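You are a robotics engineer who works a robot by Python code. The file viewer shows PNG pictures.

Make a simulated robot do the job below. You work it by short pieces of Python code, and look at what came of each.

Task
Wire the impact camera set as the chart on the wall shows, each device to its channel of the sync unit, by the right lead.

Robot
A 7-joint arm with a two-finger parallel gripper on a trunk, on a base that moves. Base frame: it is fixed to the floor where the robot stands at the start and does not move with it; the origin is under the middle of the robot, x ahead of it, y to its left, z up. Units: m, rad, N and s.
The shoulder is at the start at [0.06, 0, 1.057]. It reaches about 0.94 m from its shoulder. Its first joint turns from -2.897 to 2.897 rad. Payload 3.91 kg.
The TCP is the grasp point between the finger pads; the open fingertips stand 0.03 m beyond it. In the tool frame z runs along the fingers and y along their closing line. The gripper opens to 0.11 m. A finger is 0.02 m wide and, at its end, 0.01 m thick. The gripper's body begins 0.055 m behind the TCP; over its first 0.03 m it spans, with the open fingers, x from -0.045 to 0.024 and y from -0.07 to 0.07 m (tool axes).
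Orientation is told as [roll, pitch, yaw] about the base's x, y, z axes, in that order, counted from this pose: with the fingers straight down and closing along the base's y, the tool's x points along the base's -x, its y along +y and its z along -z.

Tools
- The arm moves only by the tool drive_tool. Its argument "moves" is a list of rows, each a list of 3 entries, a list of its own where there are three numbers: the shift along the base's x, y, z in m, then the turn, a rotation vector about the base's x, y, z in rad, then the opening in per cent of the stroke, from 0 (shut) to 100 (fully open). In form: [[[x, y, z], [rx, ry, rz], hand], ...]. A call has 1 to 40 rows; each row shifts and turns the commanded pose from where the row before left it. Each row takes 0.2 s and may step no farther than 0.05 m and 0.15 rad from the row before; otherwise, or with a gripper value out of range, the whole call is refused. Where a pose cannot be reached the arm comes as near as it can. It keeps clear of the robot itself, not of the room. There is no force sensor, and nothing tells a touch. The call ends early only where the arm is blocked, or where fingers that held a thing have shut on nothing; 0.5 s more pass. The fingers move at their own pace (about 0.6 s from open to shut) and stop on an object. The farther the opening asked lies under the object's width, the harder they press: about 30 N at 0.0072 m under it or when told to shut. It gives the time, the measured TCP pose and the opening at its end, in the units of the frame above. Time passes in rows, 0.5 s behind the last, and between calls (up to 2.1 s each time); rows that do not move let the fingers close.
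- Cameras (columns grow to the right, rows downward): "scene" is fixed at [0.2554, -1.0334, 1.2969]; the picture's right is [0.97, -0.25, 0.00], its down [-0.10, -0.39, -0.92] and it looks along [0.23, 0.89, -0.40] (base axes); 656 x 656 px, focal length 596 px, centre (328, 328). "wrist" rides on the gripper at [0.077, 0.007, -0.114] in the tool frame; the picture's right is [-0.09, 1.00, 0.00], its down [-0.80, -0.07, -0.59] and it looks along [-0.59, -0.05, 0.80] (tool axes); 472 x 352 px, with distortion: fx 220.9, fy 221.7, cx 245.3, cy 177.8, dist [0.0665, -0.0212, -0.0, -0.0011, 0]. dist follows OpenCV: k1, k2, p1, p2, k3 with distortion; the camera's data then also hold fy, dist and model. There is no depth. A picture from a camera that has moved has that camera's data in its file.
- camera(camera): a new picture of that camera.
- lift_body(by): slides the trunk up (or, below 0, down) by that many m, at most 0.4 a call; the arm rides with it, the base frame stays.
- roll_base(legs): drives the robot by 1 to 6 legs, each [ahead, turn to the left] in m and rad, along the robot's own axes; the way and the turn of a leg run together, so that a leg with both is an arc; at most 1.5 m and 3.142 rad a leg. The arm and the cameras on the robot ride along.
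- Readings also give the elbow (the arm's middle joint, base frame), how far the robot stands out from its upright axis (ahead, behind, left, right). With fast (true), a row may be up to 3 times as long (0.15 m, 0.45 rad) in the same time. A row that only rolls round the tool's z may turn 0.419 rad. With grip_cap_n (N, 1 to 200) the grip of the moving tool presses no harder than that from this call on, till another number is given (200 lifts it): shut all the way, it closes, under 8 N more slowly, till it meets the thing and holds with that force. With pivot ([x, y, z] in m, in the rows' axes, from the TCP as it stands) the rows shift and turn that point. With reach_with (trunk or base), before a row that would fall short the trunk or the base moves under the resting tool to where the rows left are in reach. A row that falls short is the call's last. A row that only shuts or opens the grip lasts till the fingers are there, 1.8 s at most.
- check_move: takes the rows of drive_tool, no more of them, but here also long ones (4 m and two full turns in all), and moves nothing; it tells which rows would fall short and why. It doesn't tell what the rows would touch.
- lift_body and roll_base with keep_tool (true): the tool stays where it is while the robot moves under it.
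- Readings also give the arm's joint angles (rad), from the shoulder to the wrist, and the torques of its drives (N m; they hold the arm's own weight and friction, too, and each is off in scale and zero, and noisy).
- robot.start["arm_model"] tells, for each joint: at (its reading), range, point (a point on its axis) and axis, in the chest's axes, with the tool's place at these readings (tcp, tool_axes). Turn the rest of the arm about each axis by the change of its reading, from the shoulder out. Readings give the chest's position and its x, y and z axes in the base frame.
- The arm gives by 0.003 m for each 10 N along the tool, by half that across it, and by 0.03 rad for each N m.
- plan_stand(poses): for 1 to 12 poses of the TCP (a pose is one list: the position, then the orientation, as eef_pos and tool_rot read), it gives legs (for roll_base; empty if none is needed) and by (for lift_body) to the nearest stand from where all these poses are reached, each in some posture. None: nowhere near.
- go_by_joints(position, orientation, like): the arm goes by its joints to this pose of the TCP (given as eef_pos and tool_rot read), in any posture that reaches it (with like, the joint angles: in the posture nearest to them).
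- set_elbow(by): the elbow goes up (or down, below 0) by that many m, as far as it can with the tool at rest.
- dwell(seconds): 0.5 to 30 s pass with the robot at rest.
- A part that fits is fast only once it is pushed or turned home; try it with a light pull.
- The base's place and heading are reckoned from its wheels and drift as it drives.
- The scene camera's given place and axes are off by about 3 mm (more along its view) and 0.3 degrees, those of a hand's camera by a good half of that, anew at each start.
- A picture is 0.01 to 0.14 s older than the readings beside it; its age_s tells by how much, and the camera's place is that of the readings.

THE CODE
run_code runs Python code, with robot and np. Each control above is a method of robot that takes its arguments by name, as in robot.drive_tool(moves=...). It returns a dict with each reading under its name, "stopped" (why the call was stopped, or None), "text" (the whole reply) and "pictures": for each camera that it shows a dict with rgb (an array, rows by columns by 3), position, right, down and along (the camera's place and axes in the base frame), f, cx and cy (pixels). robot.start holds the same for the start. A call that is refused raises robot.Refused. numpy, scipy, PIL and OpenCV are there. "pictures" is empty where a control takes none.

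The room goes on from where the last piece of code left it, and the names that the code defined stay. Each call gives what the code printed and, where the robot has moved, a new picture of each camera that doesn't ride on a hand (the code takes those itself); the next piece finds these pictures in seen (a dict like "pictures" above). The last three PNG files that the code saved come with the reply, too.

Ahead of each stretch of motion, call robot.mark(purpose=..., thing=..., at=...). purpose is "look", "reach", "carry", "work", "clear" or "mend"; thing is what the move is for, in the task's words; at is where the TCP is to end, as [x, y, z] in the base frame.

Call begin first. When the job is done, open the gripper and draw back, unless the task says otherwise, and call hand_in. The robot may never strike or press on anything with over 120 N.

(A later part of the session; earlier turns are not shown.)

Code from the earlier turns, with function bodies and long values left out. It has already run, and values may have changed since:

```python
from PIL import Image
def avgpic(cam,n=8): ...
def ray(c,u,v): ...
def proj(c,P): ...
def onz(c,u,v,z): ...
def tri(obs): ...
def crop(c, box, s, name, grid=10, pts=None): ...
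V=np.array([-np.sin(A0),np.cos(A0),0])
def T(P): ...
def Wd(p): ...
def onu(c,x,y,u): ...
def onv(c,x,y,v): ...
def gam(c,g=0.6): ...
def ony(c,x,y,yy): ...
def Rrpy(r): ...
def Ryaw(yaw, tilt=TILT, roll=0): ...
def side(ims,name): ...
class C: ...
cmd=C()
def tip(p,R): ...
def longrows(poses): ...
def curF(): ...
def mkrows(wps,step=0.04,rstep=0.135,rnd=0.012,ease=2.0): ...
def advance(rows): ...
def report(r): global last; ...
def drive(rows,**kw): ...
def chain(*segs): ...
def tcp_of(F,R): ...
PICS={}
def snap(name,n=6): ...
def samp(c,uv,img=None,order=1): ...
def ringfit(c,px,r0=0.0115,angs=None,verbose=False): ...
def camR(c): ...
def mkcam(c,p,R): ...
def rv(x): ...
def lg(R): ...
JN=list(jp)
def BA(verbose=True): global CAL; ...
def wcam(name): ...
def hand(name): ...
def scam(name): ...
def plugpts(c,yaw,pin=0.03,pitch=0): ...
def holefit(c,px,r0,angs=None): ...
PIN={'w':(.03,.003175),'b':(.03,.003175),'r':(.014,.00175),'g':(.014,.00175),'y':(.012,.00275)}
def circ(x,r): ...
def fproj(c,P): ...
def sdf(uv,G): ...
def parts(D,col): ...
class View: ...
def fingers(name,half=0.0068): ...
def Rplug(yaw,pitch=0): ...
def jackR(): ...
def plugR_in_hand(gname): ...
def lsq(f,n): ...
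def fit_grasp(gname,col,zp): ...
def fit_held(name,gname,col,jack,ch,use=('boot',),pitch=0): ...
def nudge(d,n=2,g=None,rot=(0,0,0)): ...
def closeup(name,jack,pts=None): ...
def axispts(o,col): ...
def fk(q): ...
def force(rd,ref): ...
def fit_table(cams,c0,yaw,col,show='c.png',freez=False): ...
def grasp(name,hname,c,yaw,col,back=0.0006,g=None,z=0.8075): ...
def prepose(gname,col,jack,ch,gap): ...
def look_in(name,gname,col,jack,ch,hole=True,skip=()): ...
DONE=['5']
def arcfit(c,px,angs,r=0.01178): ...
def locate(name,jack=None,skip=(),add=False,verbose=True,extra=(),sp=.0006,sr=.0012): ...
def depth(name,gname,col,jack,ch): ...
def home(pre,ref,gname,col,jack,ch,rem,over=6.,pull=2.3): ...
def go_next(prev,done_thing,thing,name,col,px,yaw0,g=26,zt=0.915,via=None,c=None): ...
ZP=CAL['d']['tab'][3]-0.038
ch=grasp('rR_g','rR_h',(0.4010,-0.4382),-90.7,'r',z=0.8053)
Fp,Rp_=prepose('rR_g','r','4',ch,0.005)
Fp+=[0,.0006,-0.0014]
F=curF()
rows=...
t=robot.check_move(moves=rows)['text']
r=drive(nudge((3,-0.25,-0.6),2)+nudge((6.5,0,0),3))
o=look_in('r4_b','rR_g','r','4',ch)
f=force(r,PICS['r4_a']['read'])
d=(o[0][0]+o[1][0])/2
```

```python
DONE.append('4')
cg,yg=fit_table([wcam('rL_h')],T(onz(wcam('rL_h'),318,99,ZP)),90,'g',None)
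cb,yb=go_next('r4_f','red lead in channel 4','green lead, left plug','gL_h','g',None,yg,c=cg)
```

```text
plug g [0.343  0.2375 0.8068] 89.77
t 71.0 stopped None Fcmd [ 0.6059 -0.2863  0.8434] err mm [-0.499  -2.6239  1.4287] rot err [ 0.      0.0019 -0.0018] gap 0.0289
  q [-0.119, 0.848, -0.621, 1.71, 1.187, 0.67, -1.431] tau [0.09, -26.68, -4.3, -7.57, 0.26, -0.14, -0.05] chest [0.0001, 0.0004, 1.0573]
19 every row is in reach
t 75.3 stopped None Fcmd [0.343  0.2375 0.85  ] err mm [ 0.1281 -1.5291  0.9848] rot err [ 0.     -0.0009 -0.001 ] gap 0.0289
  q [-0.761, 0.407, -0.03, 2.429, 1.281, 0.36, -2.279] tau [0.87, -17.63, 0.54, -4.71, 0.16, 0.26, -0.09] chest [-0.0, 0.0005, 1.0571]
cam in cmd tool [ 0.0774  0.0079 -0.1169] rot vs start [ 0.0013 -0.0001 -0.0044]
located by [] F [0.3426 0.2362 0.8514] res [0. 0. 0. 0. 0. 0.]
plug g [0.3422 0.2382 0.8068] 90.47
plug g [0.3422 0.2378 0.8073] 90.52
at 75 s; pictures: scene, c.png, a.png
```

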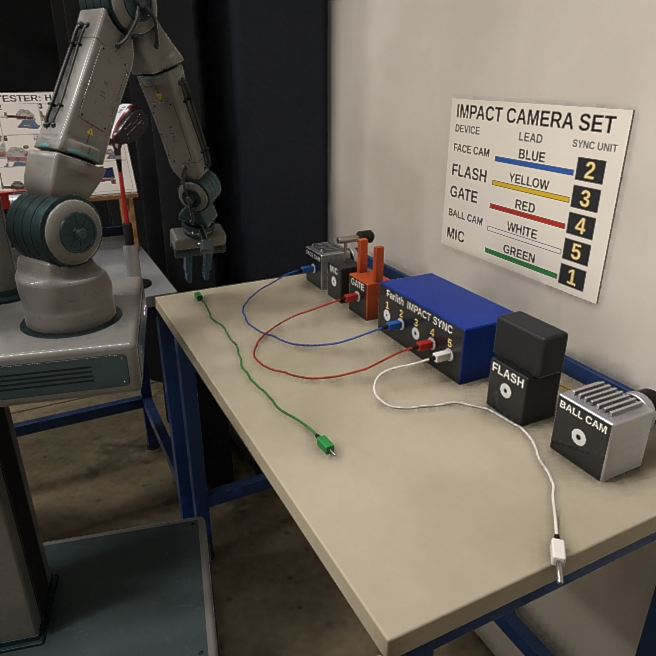

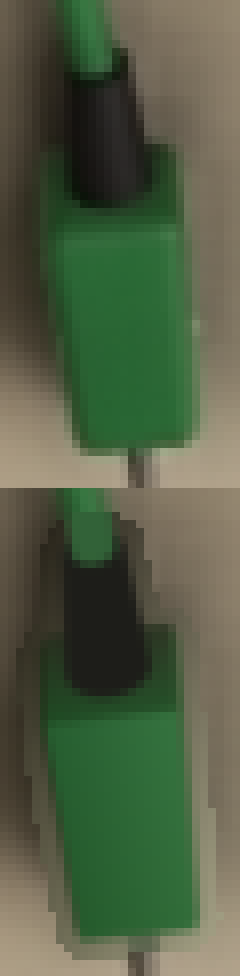

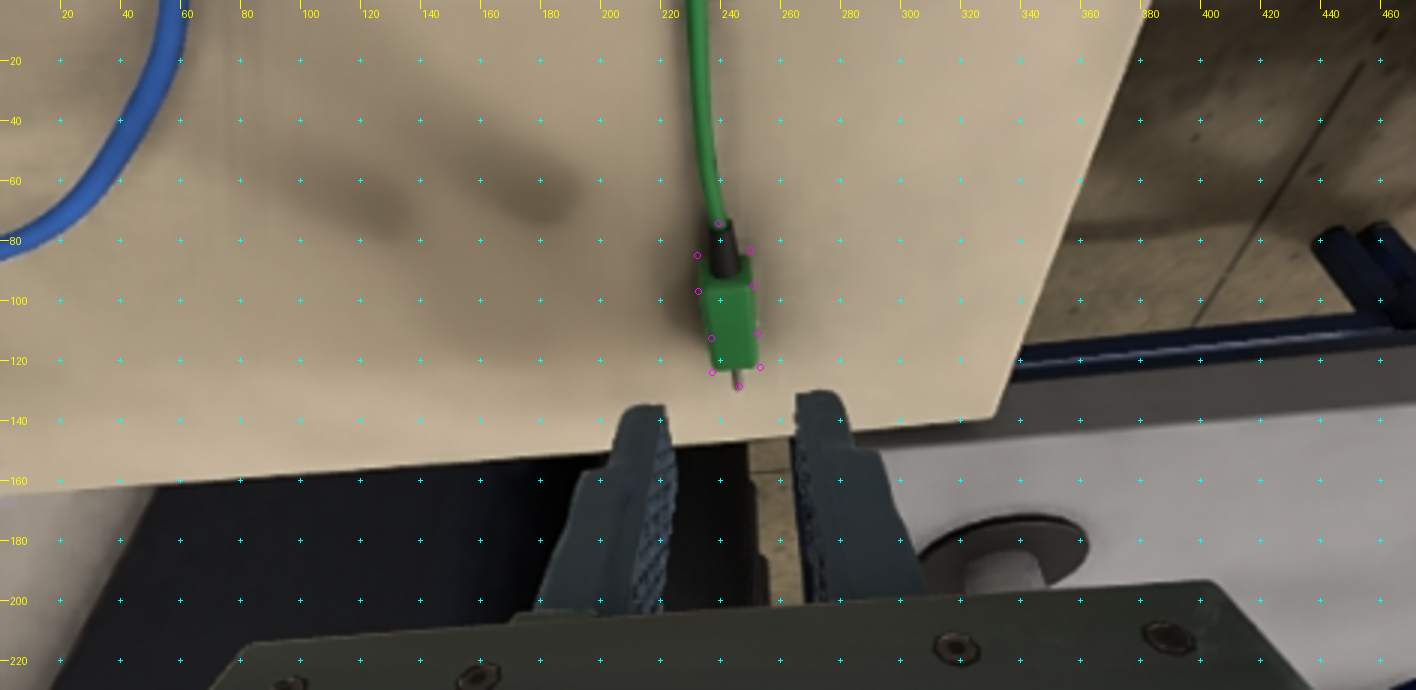

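```python
sc=scam('gL_h');print('mic rod front',T(onv(sc,337,240,0.093)))
ch=grasp('gL_g','gL_h',(0.3422,0.238),90.4,'g',z=0.8056)
assert 0.0120<last['finger_gap']<0.0138
Fp,Rp_=prepose('gL_g','g','mic',ch,0.005);Fp+=[0,.0008,-0.0018];print(Fp)
F=curF()
rows=mkrows([(F+[0.005,-0.005,0.055],Ryaw(87),0),((0.47,0.16,0.875),Ryaw(42),0),((0.55,Fp[1]+.006,0.855),Ryaw(3),0),(Fp-[.022,0,0],Rp_,0),(Fp,Rp_,0)],step=0.027,rnd=0.01)
t=robot.check_move(moves=rows)['text'];print(len(rows),t);assert 'every row' in t
robot.mark(purpose='carry',thing='green lead, plug to MIC',at=tcp_of(Fp,Rp_))
r=drive(rows)
o=look_in('gm_a','gL_g','g','mic',ch)
```

```text
mic rod front [0.6323 0.093  0.9417]
t 77.2 stopped None Fcmd [0.3425 0.2383 0.8056] err mm [-0.123  -0.6395  1.0848] rot err [ 0.     -0.0009 -0.0001] gap 0.0125
  q [-0.684, 0.546, 0.058, 2.421, 1.627, 0.305, -2.667] tau [-0.24, -19.0, 1.04, -3.95, 0.07, 0.25, -0.09] chest [-0.0001, 0.0005, 1.0571]
cam in cmd tool [ 0.078   0.0058 -0.1168] rot vs start [ 0.0006 -0.0004 -0.0009]
located by [] F [0.3429 0.2372 0.8068] res [0. 0. 0. 0. 0. 0.]
on table: plug from fingertip (along,side,up) mm [ 0.247  -0.0228 -0.0118]
[0.5907 0.0943 0.8433]
17 every row is in reach
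t 81.1 stopped None Fcmd [0.5907 0.0943 0.8433] err mm [ 1.2577 -0.5887  0.902 ] rot err [-0.0009  0.0027  0.0008] gap 0.0125
  q [-0.97, 0.721, -0.651, 2.007, 1.154, 0.325, -0.766] tau [0.2, -23.25, -3.95, -6.21, 0.16, -0.4, -0.05] chest [-0.0013, -0.0003, 1.0565]
cam in cmd tool [ 0.076   0.0066 -0.1158] rot vs start [-0.0018 -0.0014  0.    ]
located by [] F [0.5916 0.094  0.8444] res [0. 0. 0. 0. 0. 0.]
axis [ 1.      0.0012 -0.0013]
by kinematics tip-jack mm [-4.1298  0.7336 -0.5196] from fingertip [ 0.247  -0.0228 -0.0118]
by two cameras tip-jack mm [-4.5124  0.7032 -0.1317] from fingertip [-0.1362 -0.0533  0.3756]
at 81 s; pictures: scene, c.png, b.png, a.png
```

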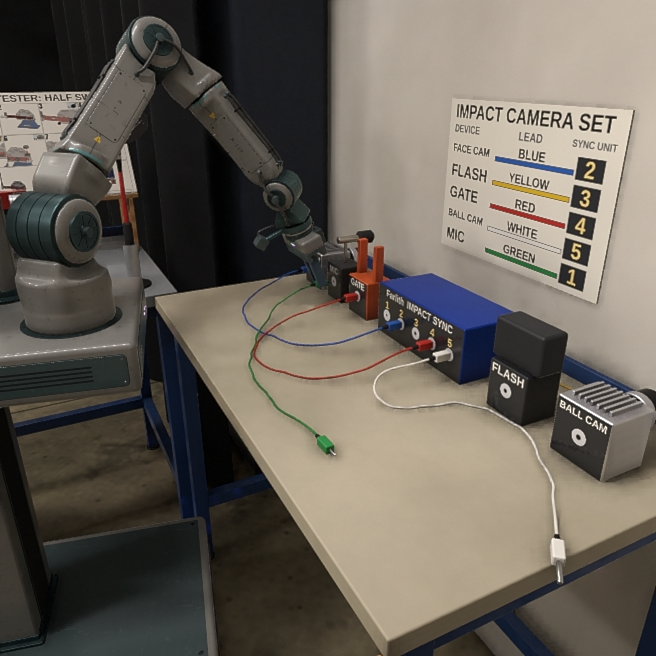

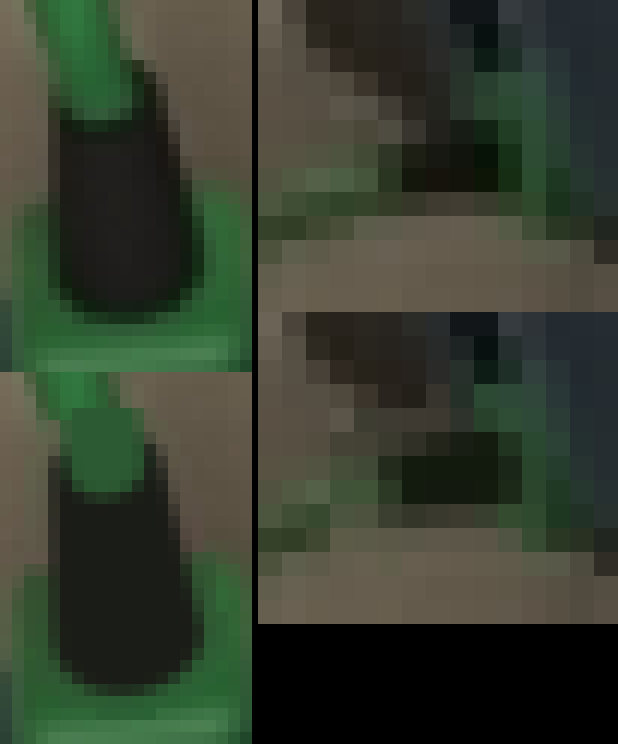

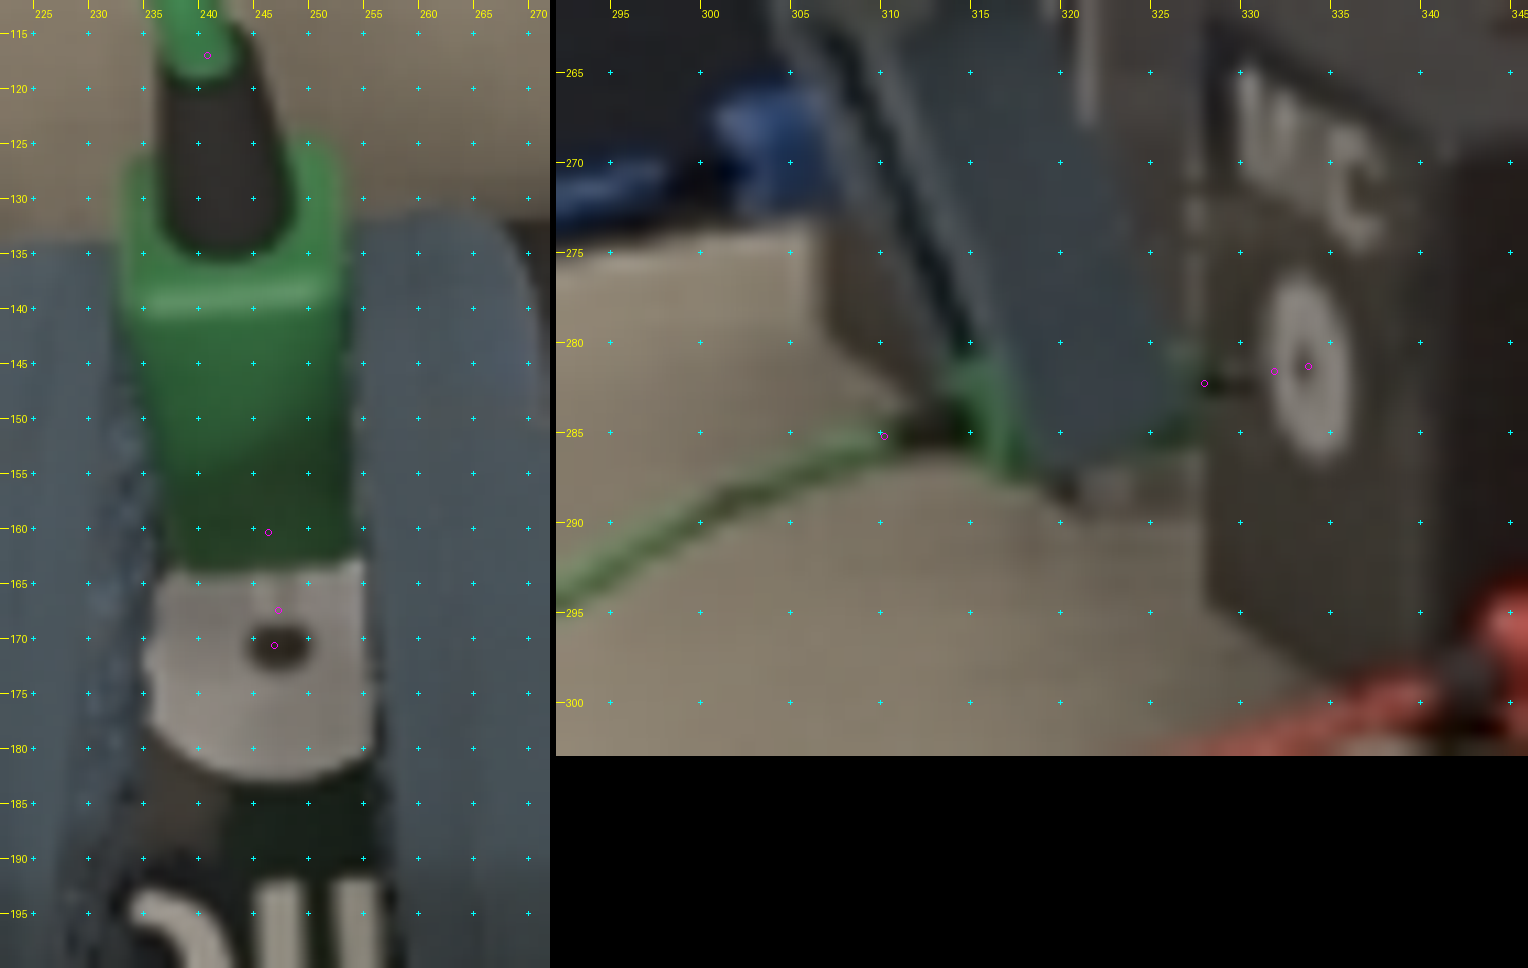

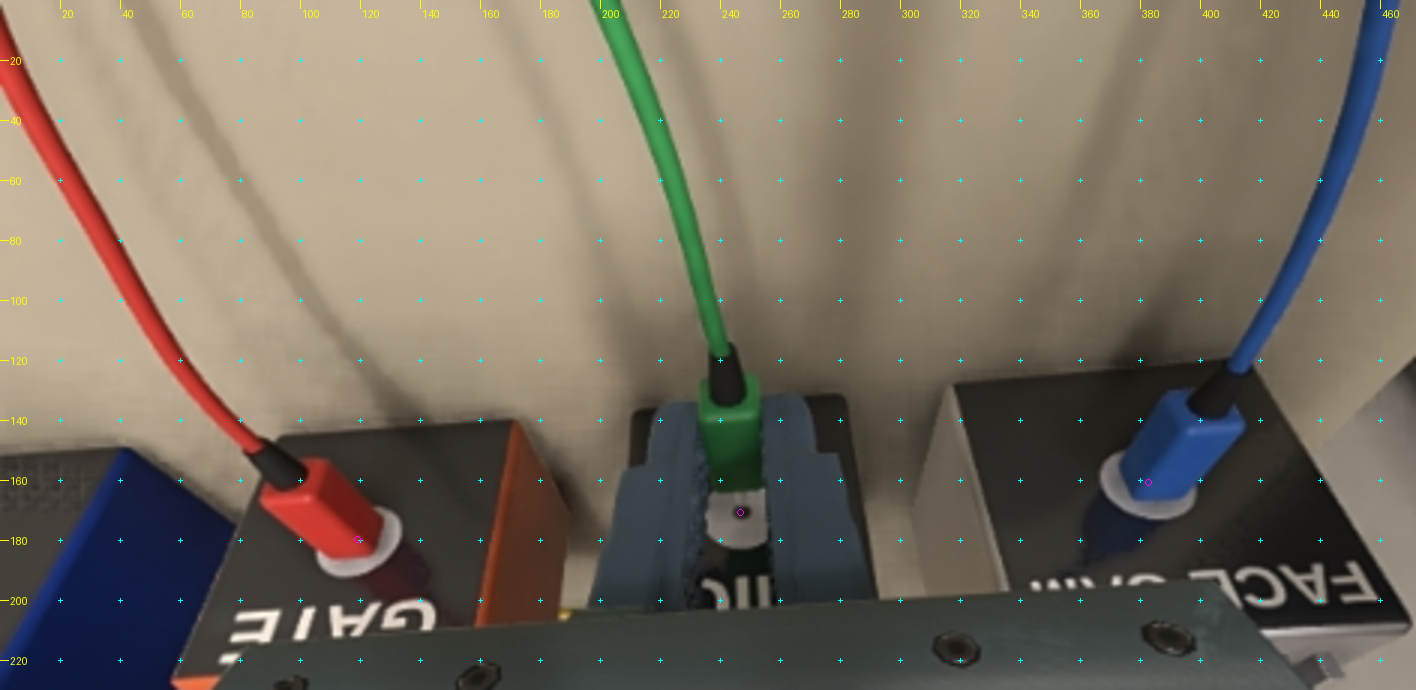

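```python
def arcs(name,jack=None):
    CAL['H'].pop(name,None);wc=wcam(name);ex=[]
    for k in DONE+([jack] if jack else []):
        X=Wd(CAL['X'][k]);px=proj(wc,X)[0];dv=(X-wc['position'])@V
        if abs(dv)>.2 or px[0]<25 or px[0]>445:continue
        if k==jack:an=np.arange(60,145,4)
        elif 180<px[0]<305:continue
        else:an=np.arange(-25,125,5) if dv<0 else np.arange(55,205,5)
        try:
            o=arcfit(wc,px,an)
            if o[2]<2.2e-4:ex.append((k,o[0],.22))
        except Exception as e:pass
    return ex
def look_in(name,gname,col,jack,ch,take=True):
    if take:snap(name)
    w=PICS[name]['w'];locate(name,skip=DONE+[jack],extra=arcs(name,jack))
    o=fit_held(name,gname,col,jack,ch);closeup(name,jack,axispts(o,col))
    crop(w,(0,0,472,230),3,'a.png',grid=20,pts=proj(wcam(name),Wd(np.array([CAL['X'][k] for k in JN if abs(CAL['X'][k][1]-curF()[1])<.25]))))
    return o
o=look_in('gm_a','gL_g','g','mic',ch,take=False)
```

```text
located by ['face', 'gate', 'mic'] F [0.5909 0.0937 0.8447] res [-1.1 -0.8  0.5  0.5  0.1  0.2  0.9  0.1  0.2 -0.3 -1.4  0.1]
axis [ 1.      0.0014 -0.0013]
by kinematics tip-jack mm [-4.8776  0.458  -0.2136] from fingertip [ 0.247  -0.0228 -0.0118]
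by two cameras tip-jack mm [-4.9788  0.4091 -0.0629] from fingertip [ 0.1455 -0.0716  0.1388]
at 81 s; pictures: c.png, b.png, a.png
```

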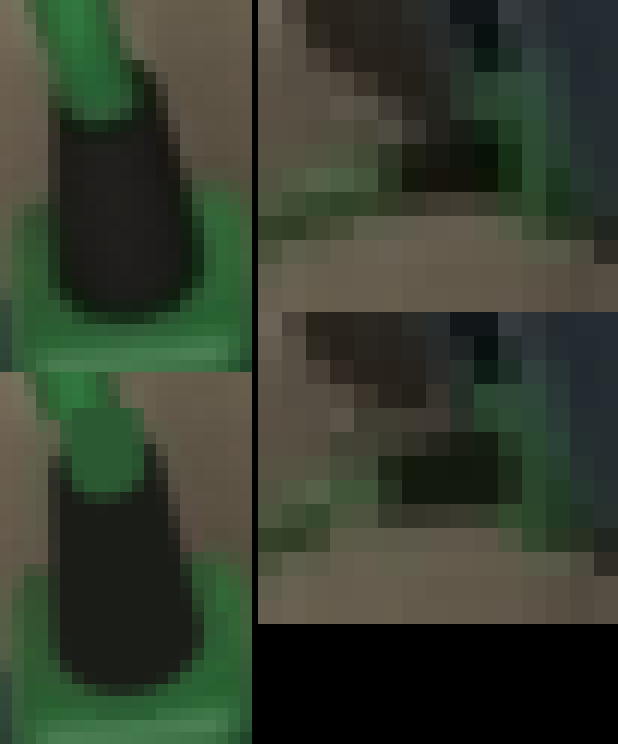

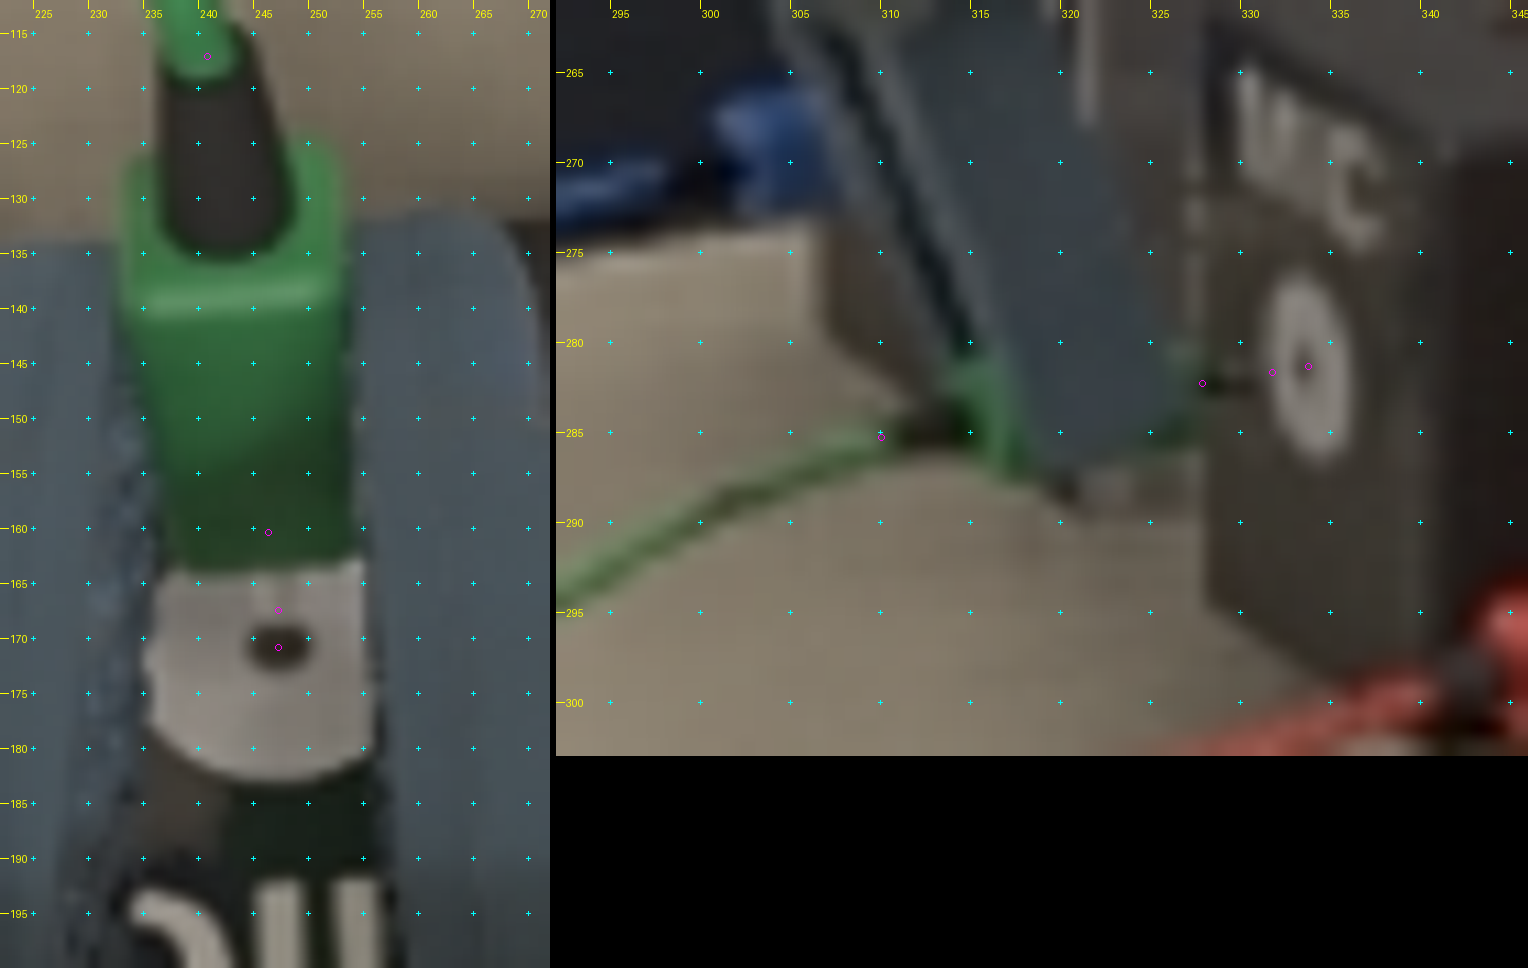

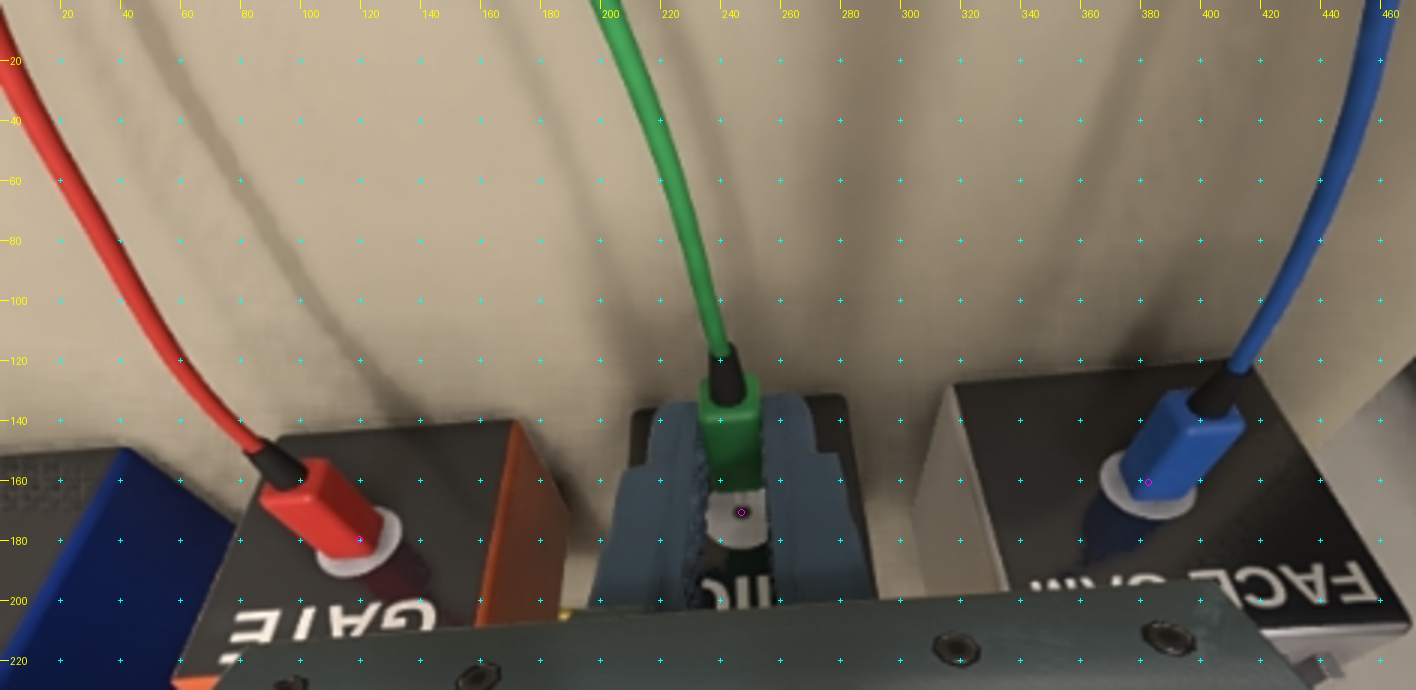

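```python
def home(pre,ref,gname,col,jack,ch,rem,over=6.,pull=2.3):
    n=max(1,int(round((rem-3)/5)))
    r=drive(nudge((rem-3,0,0),n)+nudge((3+over,0,0),3))
    snap(pre+'_d');locate(pre+'_d',skip=DONE+[jack],extra=arcs(pre+'_d'));print('  force',force(r,PICS[ref]['read']));d1=depth(pre+'_d',gname,col,jack,ch)
    lag=(curF()-T(tip(*hand(pre+'_d'))))[0]*1e3-(T(tip(PICS[ref]['p'],PICS[ref]['R']))-T(tip(*hand(ref))))[0]*1e3
    print('  lag',lag)
    if d1[0]<-2.6 or r['stopped']: print('NOT HOME');closeup(pre+'_d',jack);return
    r=drive(nudge((-lag-pull,0,0),3))
    snap(pre+'_f');locate(pre+'_f',skip=DONE+[jack],extra=arcs(pre+'_f'));print('  force',force(r,PICS[ref]['read']));depth(pre+'_f',gname,col,jack,ch)
    side([crop(gam(PICS[k]['w'],.7),(225,112,270,195),11,None,grid=5) for k in('w5_f',pre+'_d',pre+'_f')],'a.png')
def insert(pre,gname,col,jack,ch,corr,gap,thing,into=4.5):
    L=PIN[col][0]*1e3-1
    robot.mark(purpose='work',thing=thing,at=tcp_of(curF()+[(gap+L)*1e-3,0,0],cmd.R))
    r=drive(nudge((gap-2,*corr),2)+nudge((2+into,0,0),3))
    o=look_in(pre+'_b',gname,col,jack,ch);f=force(r,PICS[pre+'_a']['read']);print('force',f)
    d=(o[0][0]+o[1][0])*500
    if d>2.4 and f[0]<5.5: home(pre,pre+'_a',gname,col,jack,ch,L-d,over=6-(into-d),pull=2.0)
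insert('gm','gL_g','g','mic',ch,(-0.25,0.15),4.9,'green lead, push plug into MIC')
```

```text
t 82.4 stopped None Fcmd [0.6001 0.094  0.8435] err mm [-1.6795 -0.9561  2.1298] rot err [-0.0009  0.0047  0.0008] gap 0.0125
  q [-0.969, 0.738, -0.665, 1.976, 1.134, 0.349, -0.742] tau [-0.27, -22.49, -4.64, -8.97, 0.15, -0.58, -0.07] chest [-0.0016, -0.0004, 1.0565]
cam in cmd tool [ 0.0778  0.0063 -0.1174] rot vs start [-0.0027  0.0015  0.0004]
located by ['face', 'gate', 'mic'] F [0.5989 0.0933 0.845 ] res [ 1.   0.1 -0.7  0.5  0.1  0.2  0.2 -0.   0.8 -0.5 -1.   0.5]
axis [ 1.      0.0016 -0.0037]
by kinematics tip-jack mm [3.1293 0.0901 0.0118] from fingertip [ 0.247  -0.0228 -0.0118]
by two cameras tip-jack mm [ 3.4588  0.0389 -0.2269] from fingertip [ 0.5773 -0.0743 -0.2493]
force [ 4.8992  1.2951 -2.4793]
t 83.4 stopped None Fcmd [0.6146 0.094  0.8435] err mm [-6.3588 -0.8644  1.5418] rot err [0.     0.0127 0.0032] gap 0.0125
  q [-0.967, 0.766, -0.684, 1.934, 1.103, 0.389, -0.705] tau [1.12, -24.84, -6.73, -13.28, 0.5, -1.92, -0.1] chest [-0.0007, 0.0002, 1.0552]
cam in cmd tool [ 0.0803  0.0044 -0.1193] rot vs start [-0.0005  0.0126  0.0036]
located by ['face', 'gate'] F [0.6087 0.0933 0.8452] res [ 0.3  1.   0.4  0.3  0.  -0.   0.1  0.3  0.1 -0.1]
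  force [11.8052  0.7804  0.6554]
  body front - jack mm [-1.0399  0.0721  0.118 ]
  lag 6.061208883184621
t 84.1 stopped None Fcmd [0.6066 0.094  0.8435] err mm [ 1.7502 -0.8607  1.1856] rot err [ 0.0009 -0.0003  0.0056] gap 0.0125
  q [-0.96, 0.752, -0.665, 1.948, 1.122, 0.36, -0.73] tau [0.65, -23.43, -4.16, -5.14, 0.0, -0.07, -0.05] chest [0.0003, -0.0003, 1.0563]
cam in cmd tool [ 0.0746  0.0057 -0.115 ] rot vs start [-0.0007 -0.0022  0.0026]
located by ['face', 'gate'] F [0.6088 0.0933 0.8449] res [ 0.4 -0.2  0.4  0.2 -0.  -0.2 -0.   0.2 -0.  -0.1]
  force [-3.2429 -0.9463  1.6921]
  body front - jack mm [-0.9392  0.0871  0.0421]
at 84 s; pictures: scene, c.png, b.png, a.png
```

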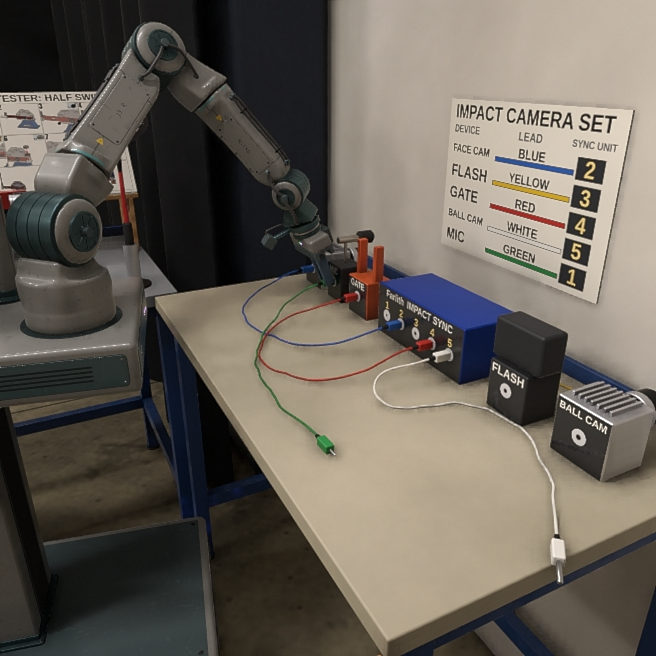

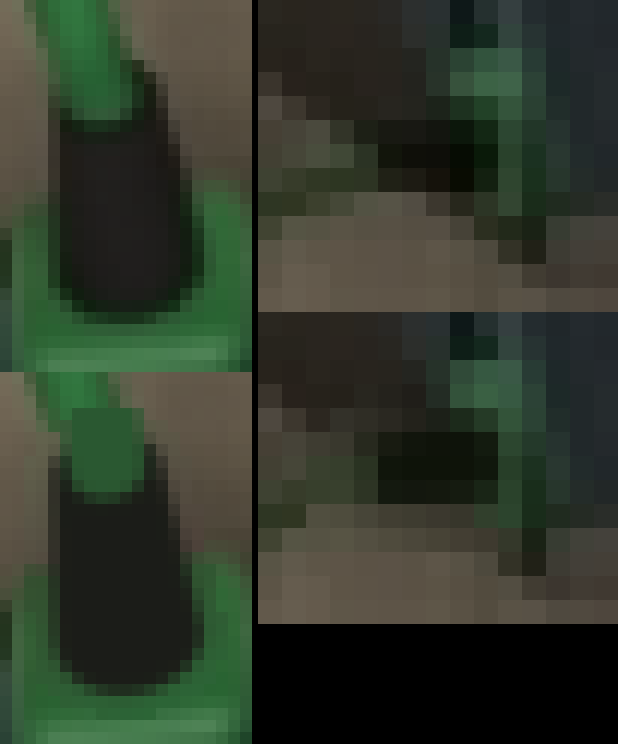

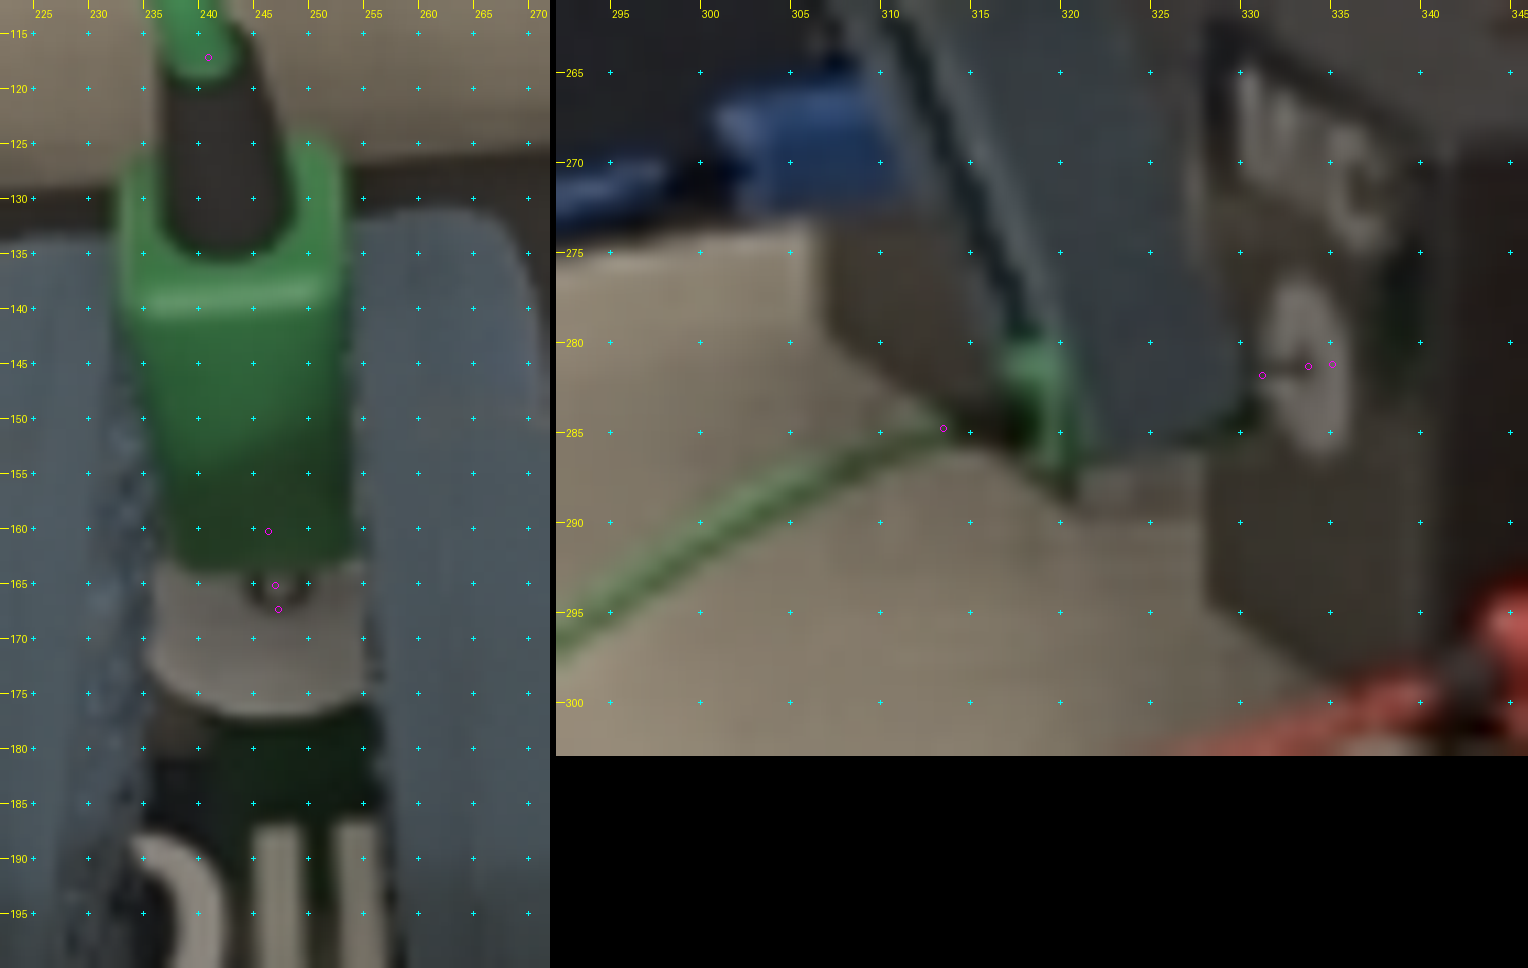

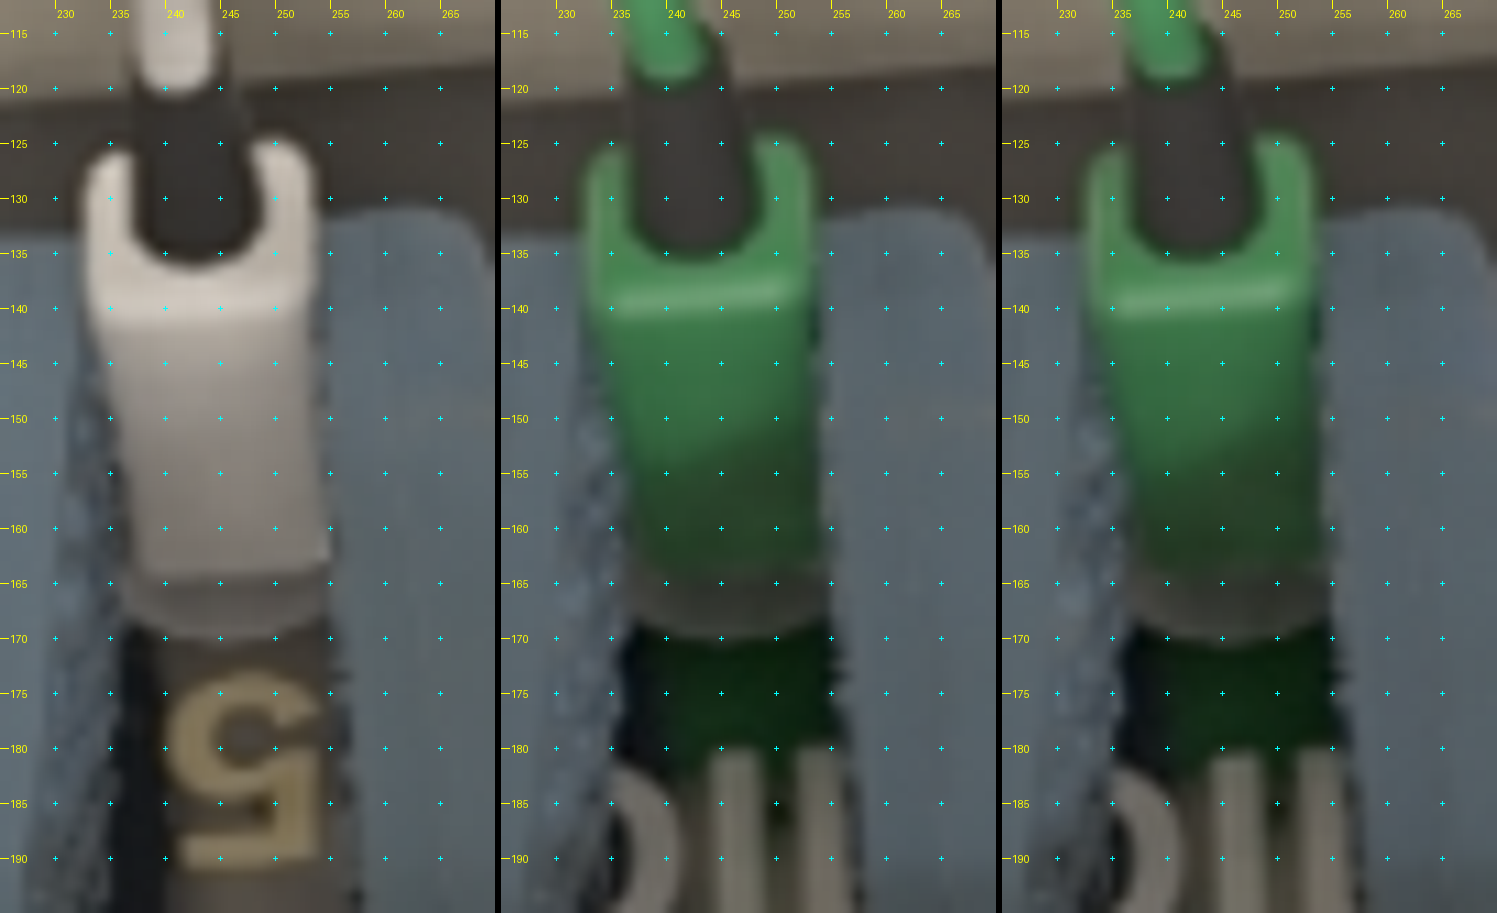

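```python
DONE.append('mic')
cb,yb=go_next('gm_f','green lead in MIC','green lead, free plug','gR_h','g',(325.7,444.5),-90)
```

```text
plug g [ 0.3398 -0.43    0.8068] -88.49
t 84.7 stopped None Fcmd [0.6066 0.094  0.8435] err mm [ 0.6626 -0.6213  0.7195] rot err [ 0.0009 -0.0033  0.0036] gap 0.0287
  q [-0.958, 0.75, -0.661, 1.953, 1.126, 0.354, -0.733] tau [-0.29, -22.78, -4.74, -6.89, 0.0, -0.23, -0.02] chest [-0.0001, -0.0004, 1.0563]
19 every row is in reach
t 89.0 stopped None Fcmd [ 0.3398 -0.43    0.85  ] err mm [ 0.2138 -1.1931  1.5069] rot err [0.0069 0.003  0.0003] gap 0.0287
  q [-0.152, 0.881, -1.04, 2.089, 1.253, 0.492, -0.374] tau [-0.42, -21.24, -7.4, -4.85, 0.13, -0.43, -0.14] chest [-0.0002, -0.0005, 1.0565]
cam in cmd tool [ 0.0765  0.0066 -0.115 ] rot vs start [0.0017 0.0021 0.0002]
located by [] F [ 0.3399 -0.4306  0.8506] res [0. 0. 0. 0. 0. 0.]
plug g [ 0.3399 -0.4299  0.8068] -88.26
plug g [ 0.3399 -0.4299  0.8068] -88.3
at 89 s; pictures: scene, c.png, a.png
```

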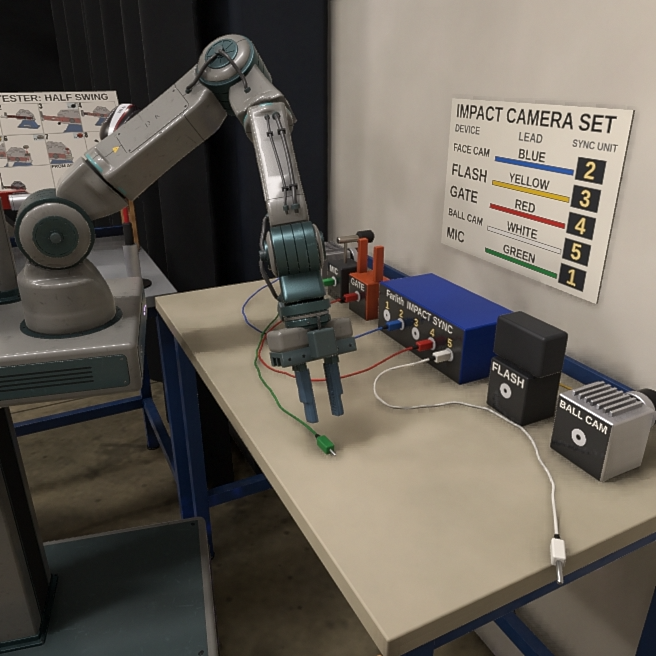

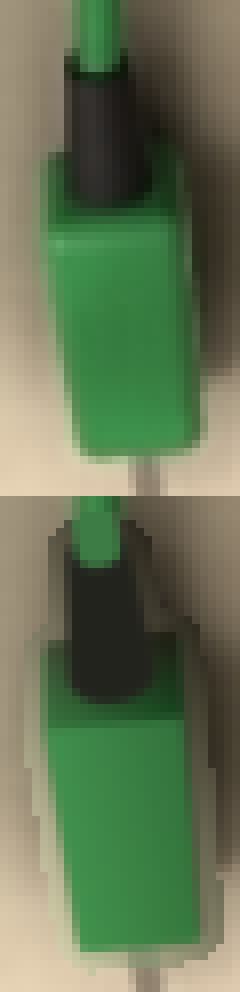

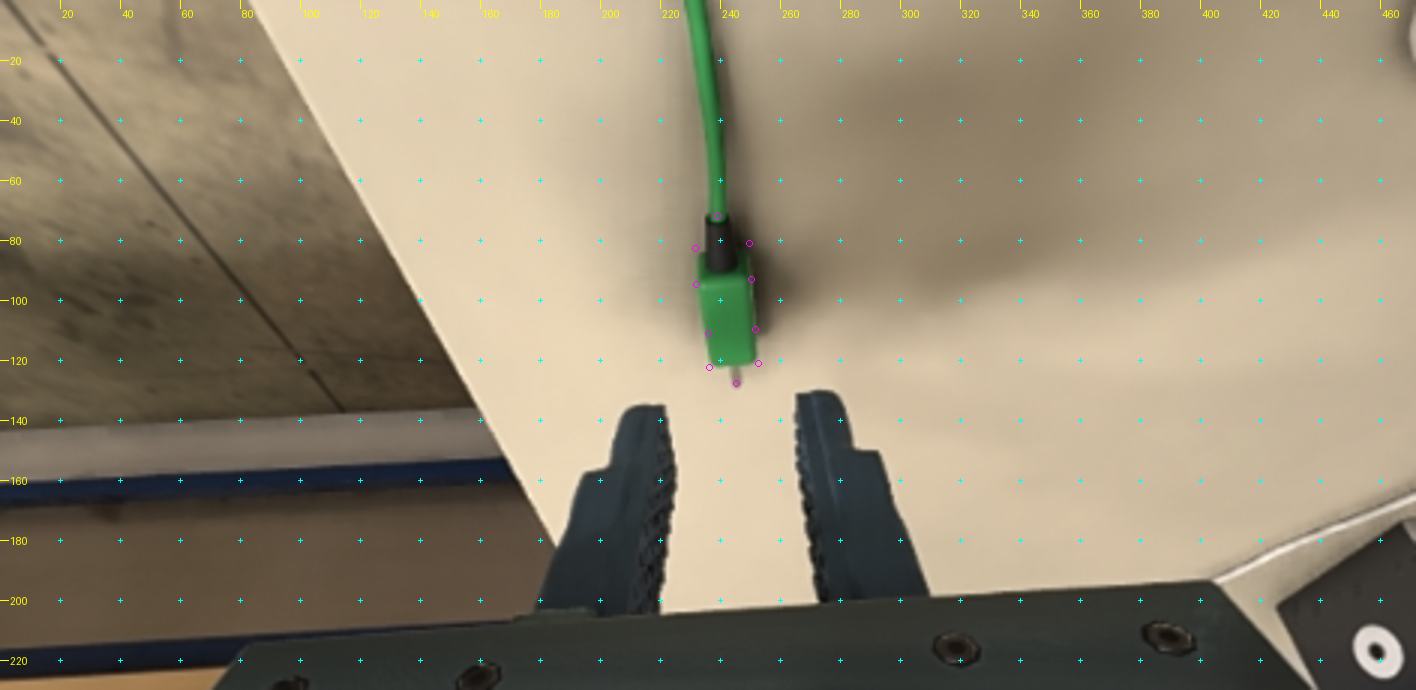

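```python
ch=grasp('gR_g','gR_h',(0.3399,-0.4299),-88.3,'g',z=0.8058)
assert 0.0120<last['finger_gap']<0.0138
Fp,Rp_=prepose('gR_g','g','1',ch,0.005);Fp+=[0,.0003,-0.0016];print(Fp)
F=curF()
rows=mkrows([(F+[0.004,0.012,0.055],Ryaw(-85),0),((0.465,-0.255,0.88),Ryaw(-38),0),((0.55,Fp[1]-.004,0.86),Ryaw(-3),0),(Fp-[.02,0,0],Rp_,0),(Fp,Rp_,0)],step=0.028,rnd=0.01)
t=robot.check_move(moves=rows)['text'];print(len(rows),t);assert 'every row' in t
robot.mark(purpose='carry',thing='green lead, plug to channel 1',at=tcp_of(Fp,Rp_))
r=drive(rows)
o=look_in('g1_a','gR_g','g','1',ch)
```

```text
t 90.9 stopped None Fcmd [ 0.3398 -0.4289  0.8058] err mm [ 0.3694 -0.1691  0.4069] rot err [ 0.0069  0.003  -0.0029] gap 0.0131
  q [-0.066, 0.918, -0.902, 2.087, 1.403, 0.4, -0.501] tau [0.42, -21.87, -6.89, -4.85, 0.01, -0.34, -0.04] chest [-0.0001, -0.0006, 1.0564]
cam in cmd tool [ 0.0743  0.0068 -0.116 ] rot vs start [ 0.0026  0.0003 -0.0021]
located by [] F [ 0.34   -0.4298  0.8067] res [0. 0. 0. 0. 0. 0.]
on table: plug from fingertip (along,side,up) mm [ 0.6809 -0.0144  0.135 ]
[ 0.5898 -0.1363  0.8434]
19 every row is in reach
t 95.1 stopped None Fcmd [ 0.5898 -0.1363  0.8434] err mm [ 0.7365 -1.2484  1.3265] rot err [ 0.0009 -0.0004  0.0006] gap 0.0131
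  q [-0.377, 0.695, -0.543, 1.988, 1.279, 0.435, -1.377] tau [0.36, -23.73, -2.85, -6.47, 0.17, -0.15, -0.07] chest [-0.0006, 0.0004, 1.0572]
cam in cmd tool [ 0.0759  0.0056 -0.1142] rot vs start [ 0.0024 -0.0022 -0.0015]
located by ['gate', '4', '1', '3'] F [ 0.5907 -0.1369  0.8438] res [-0.4  0.5 -0.3  0.3  0.1  0.3  0.5 -0.  -0.2  0.1 -1.   0.2  0.6 -0.2]
axis [1.     0.0007 0.0006]
by kinematics tip-jack mm [-4.1681 -0.1359 -0.859 ] from fingertip [ 0.6809 -0.0144  0.135 ]
by two cameras tip-jack mm [-4.6544  0.0476 -0.3059] from fingertip [0.195  0.1706 0.6879]
at 95 s; pictures: scene, c.png, b.png, a.png
```

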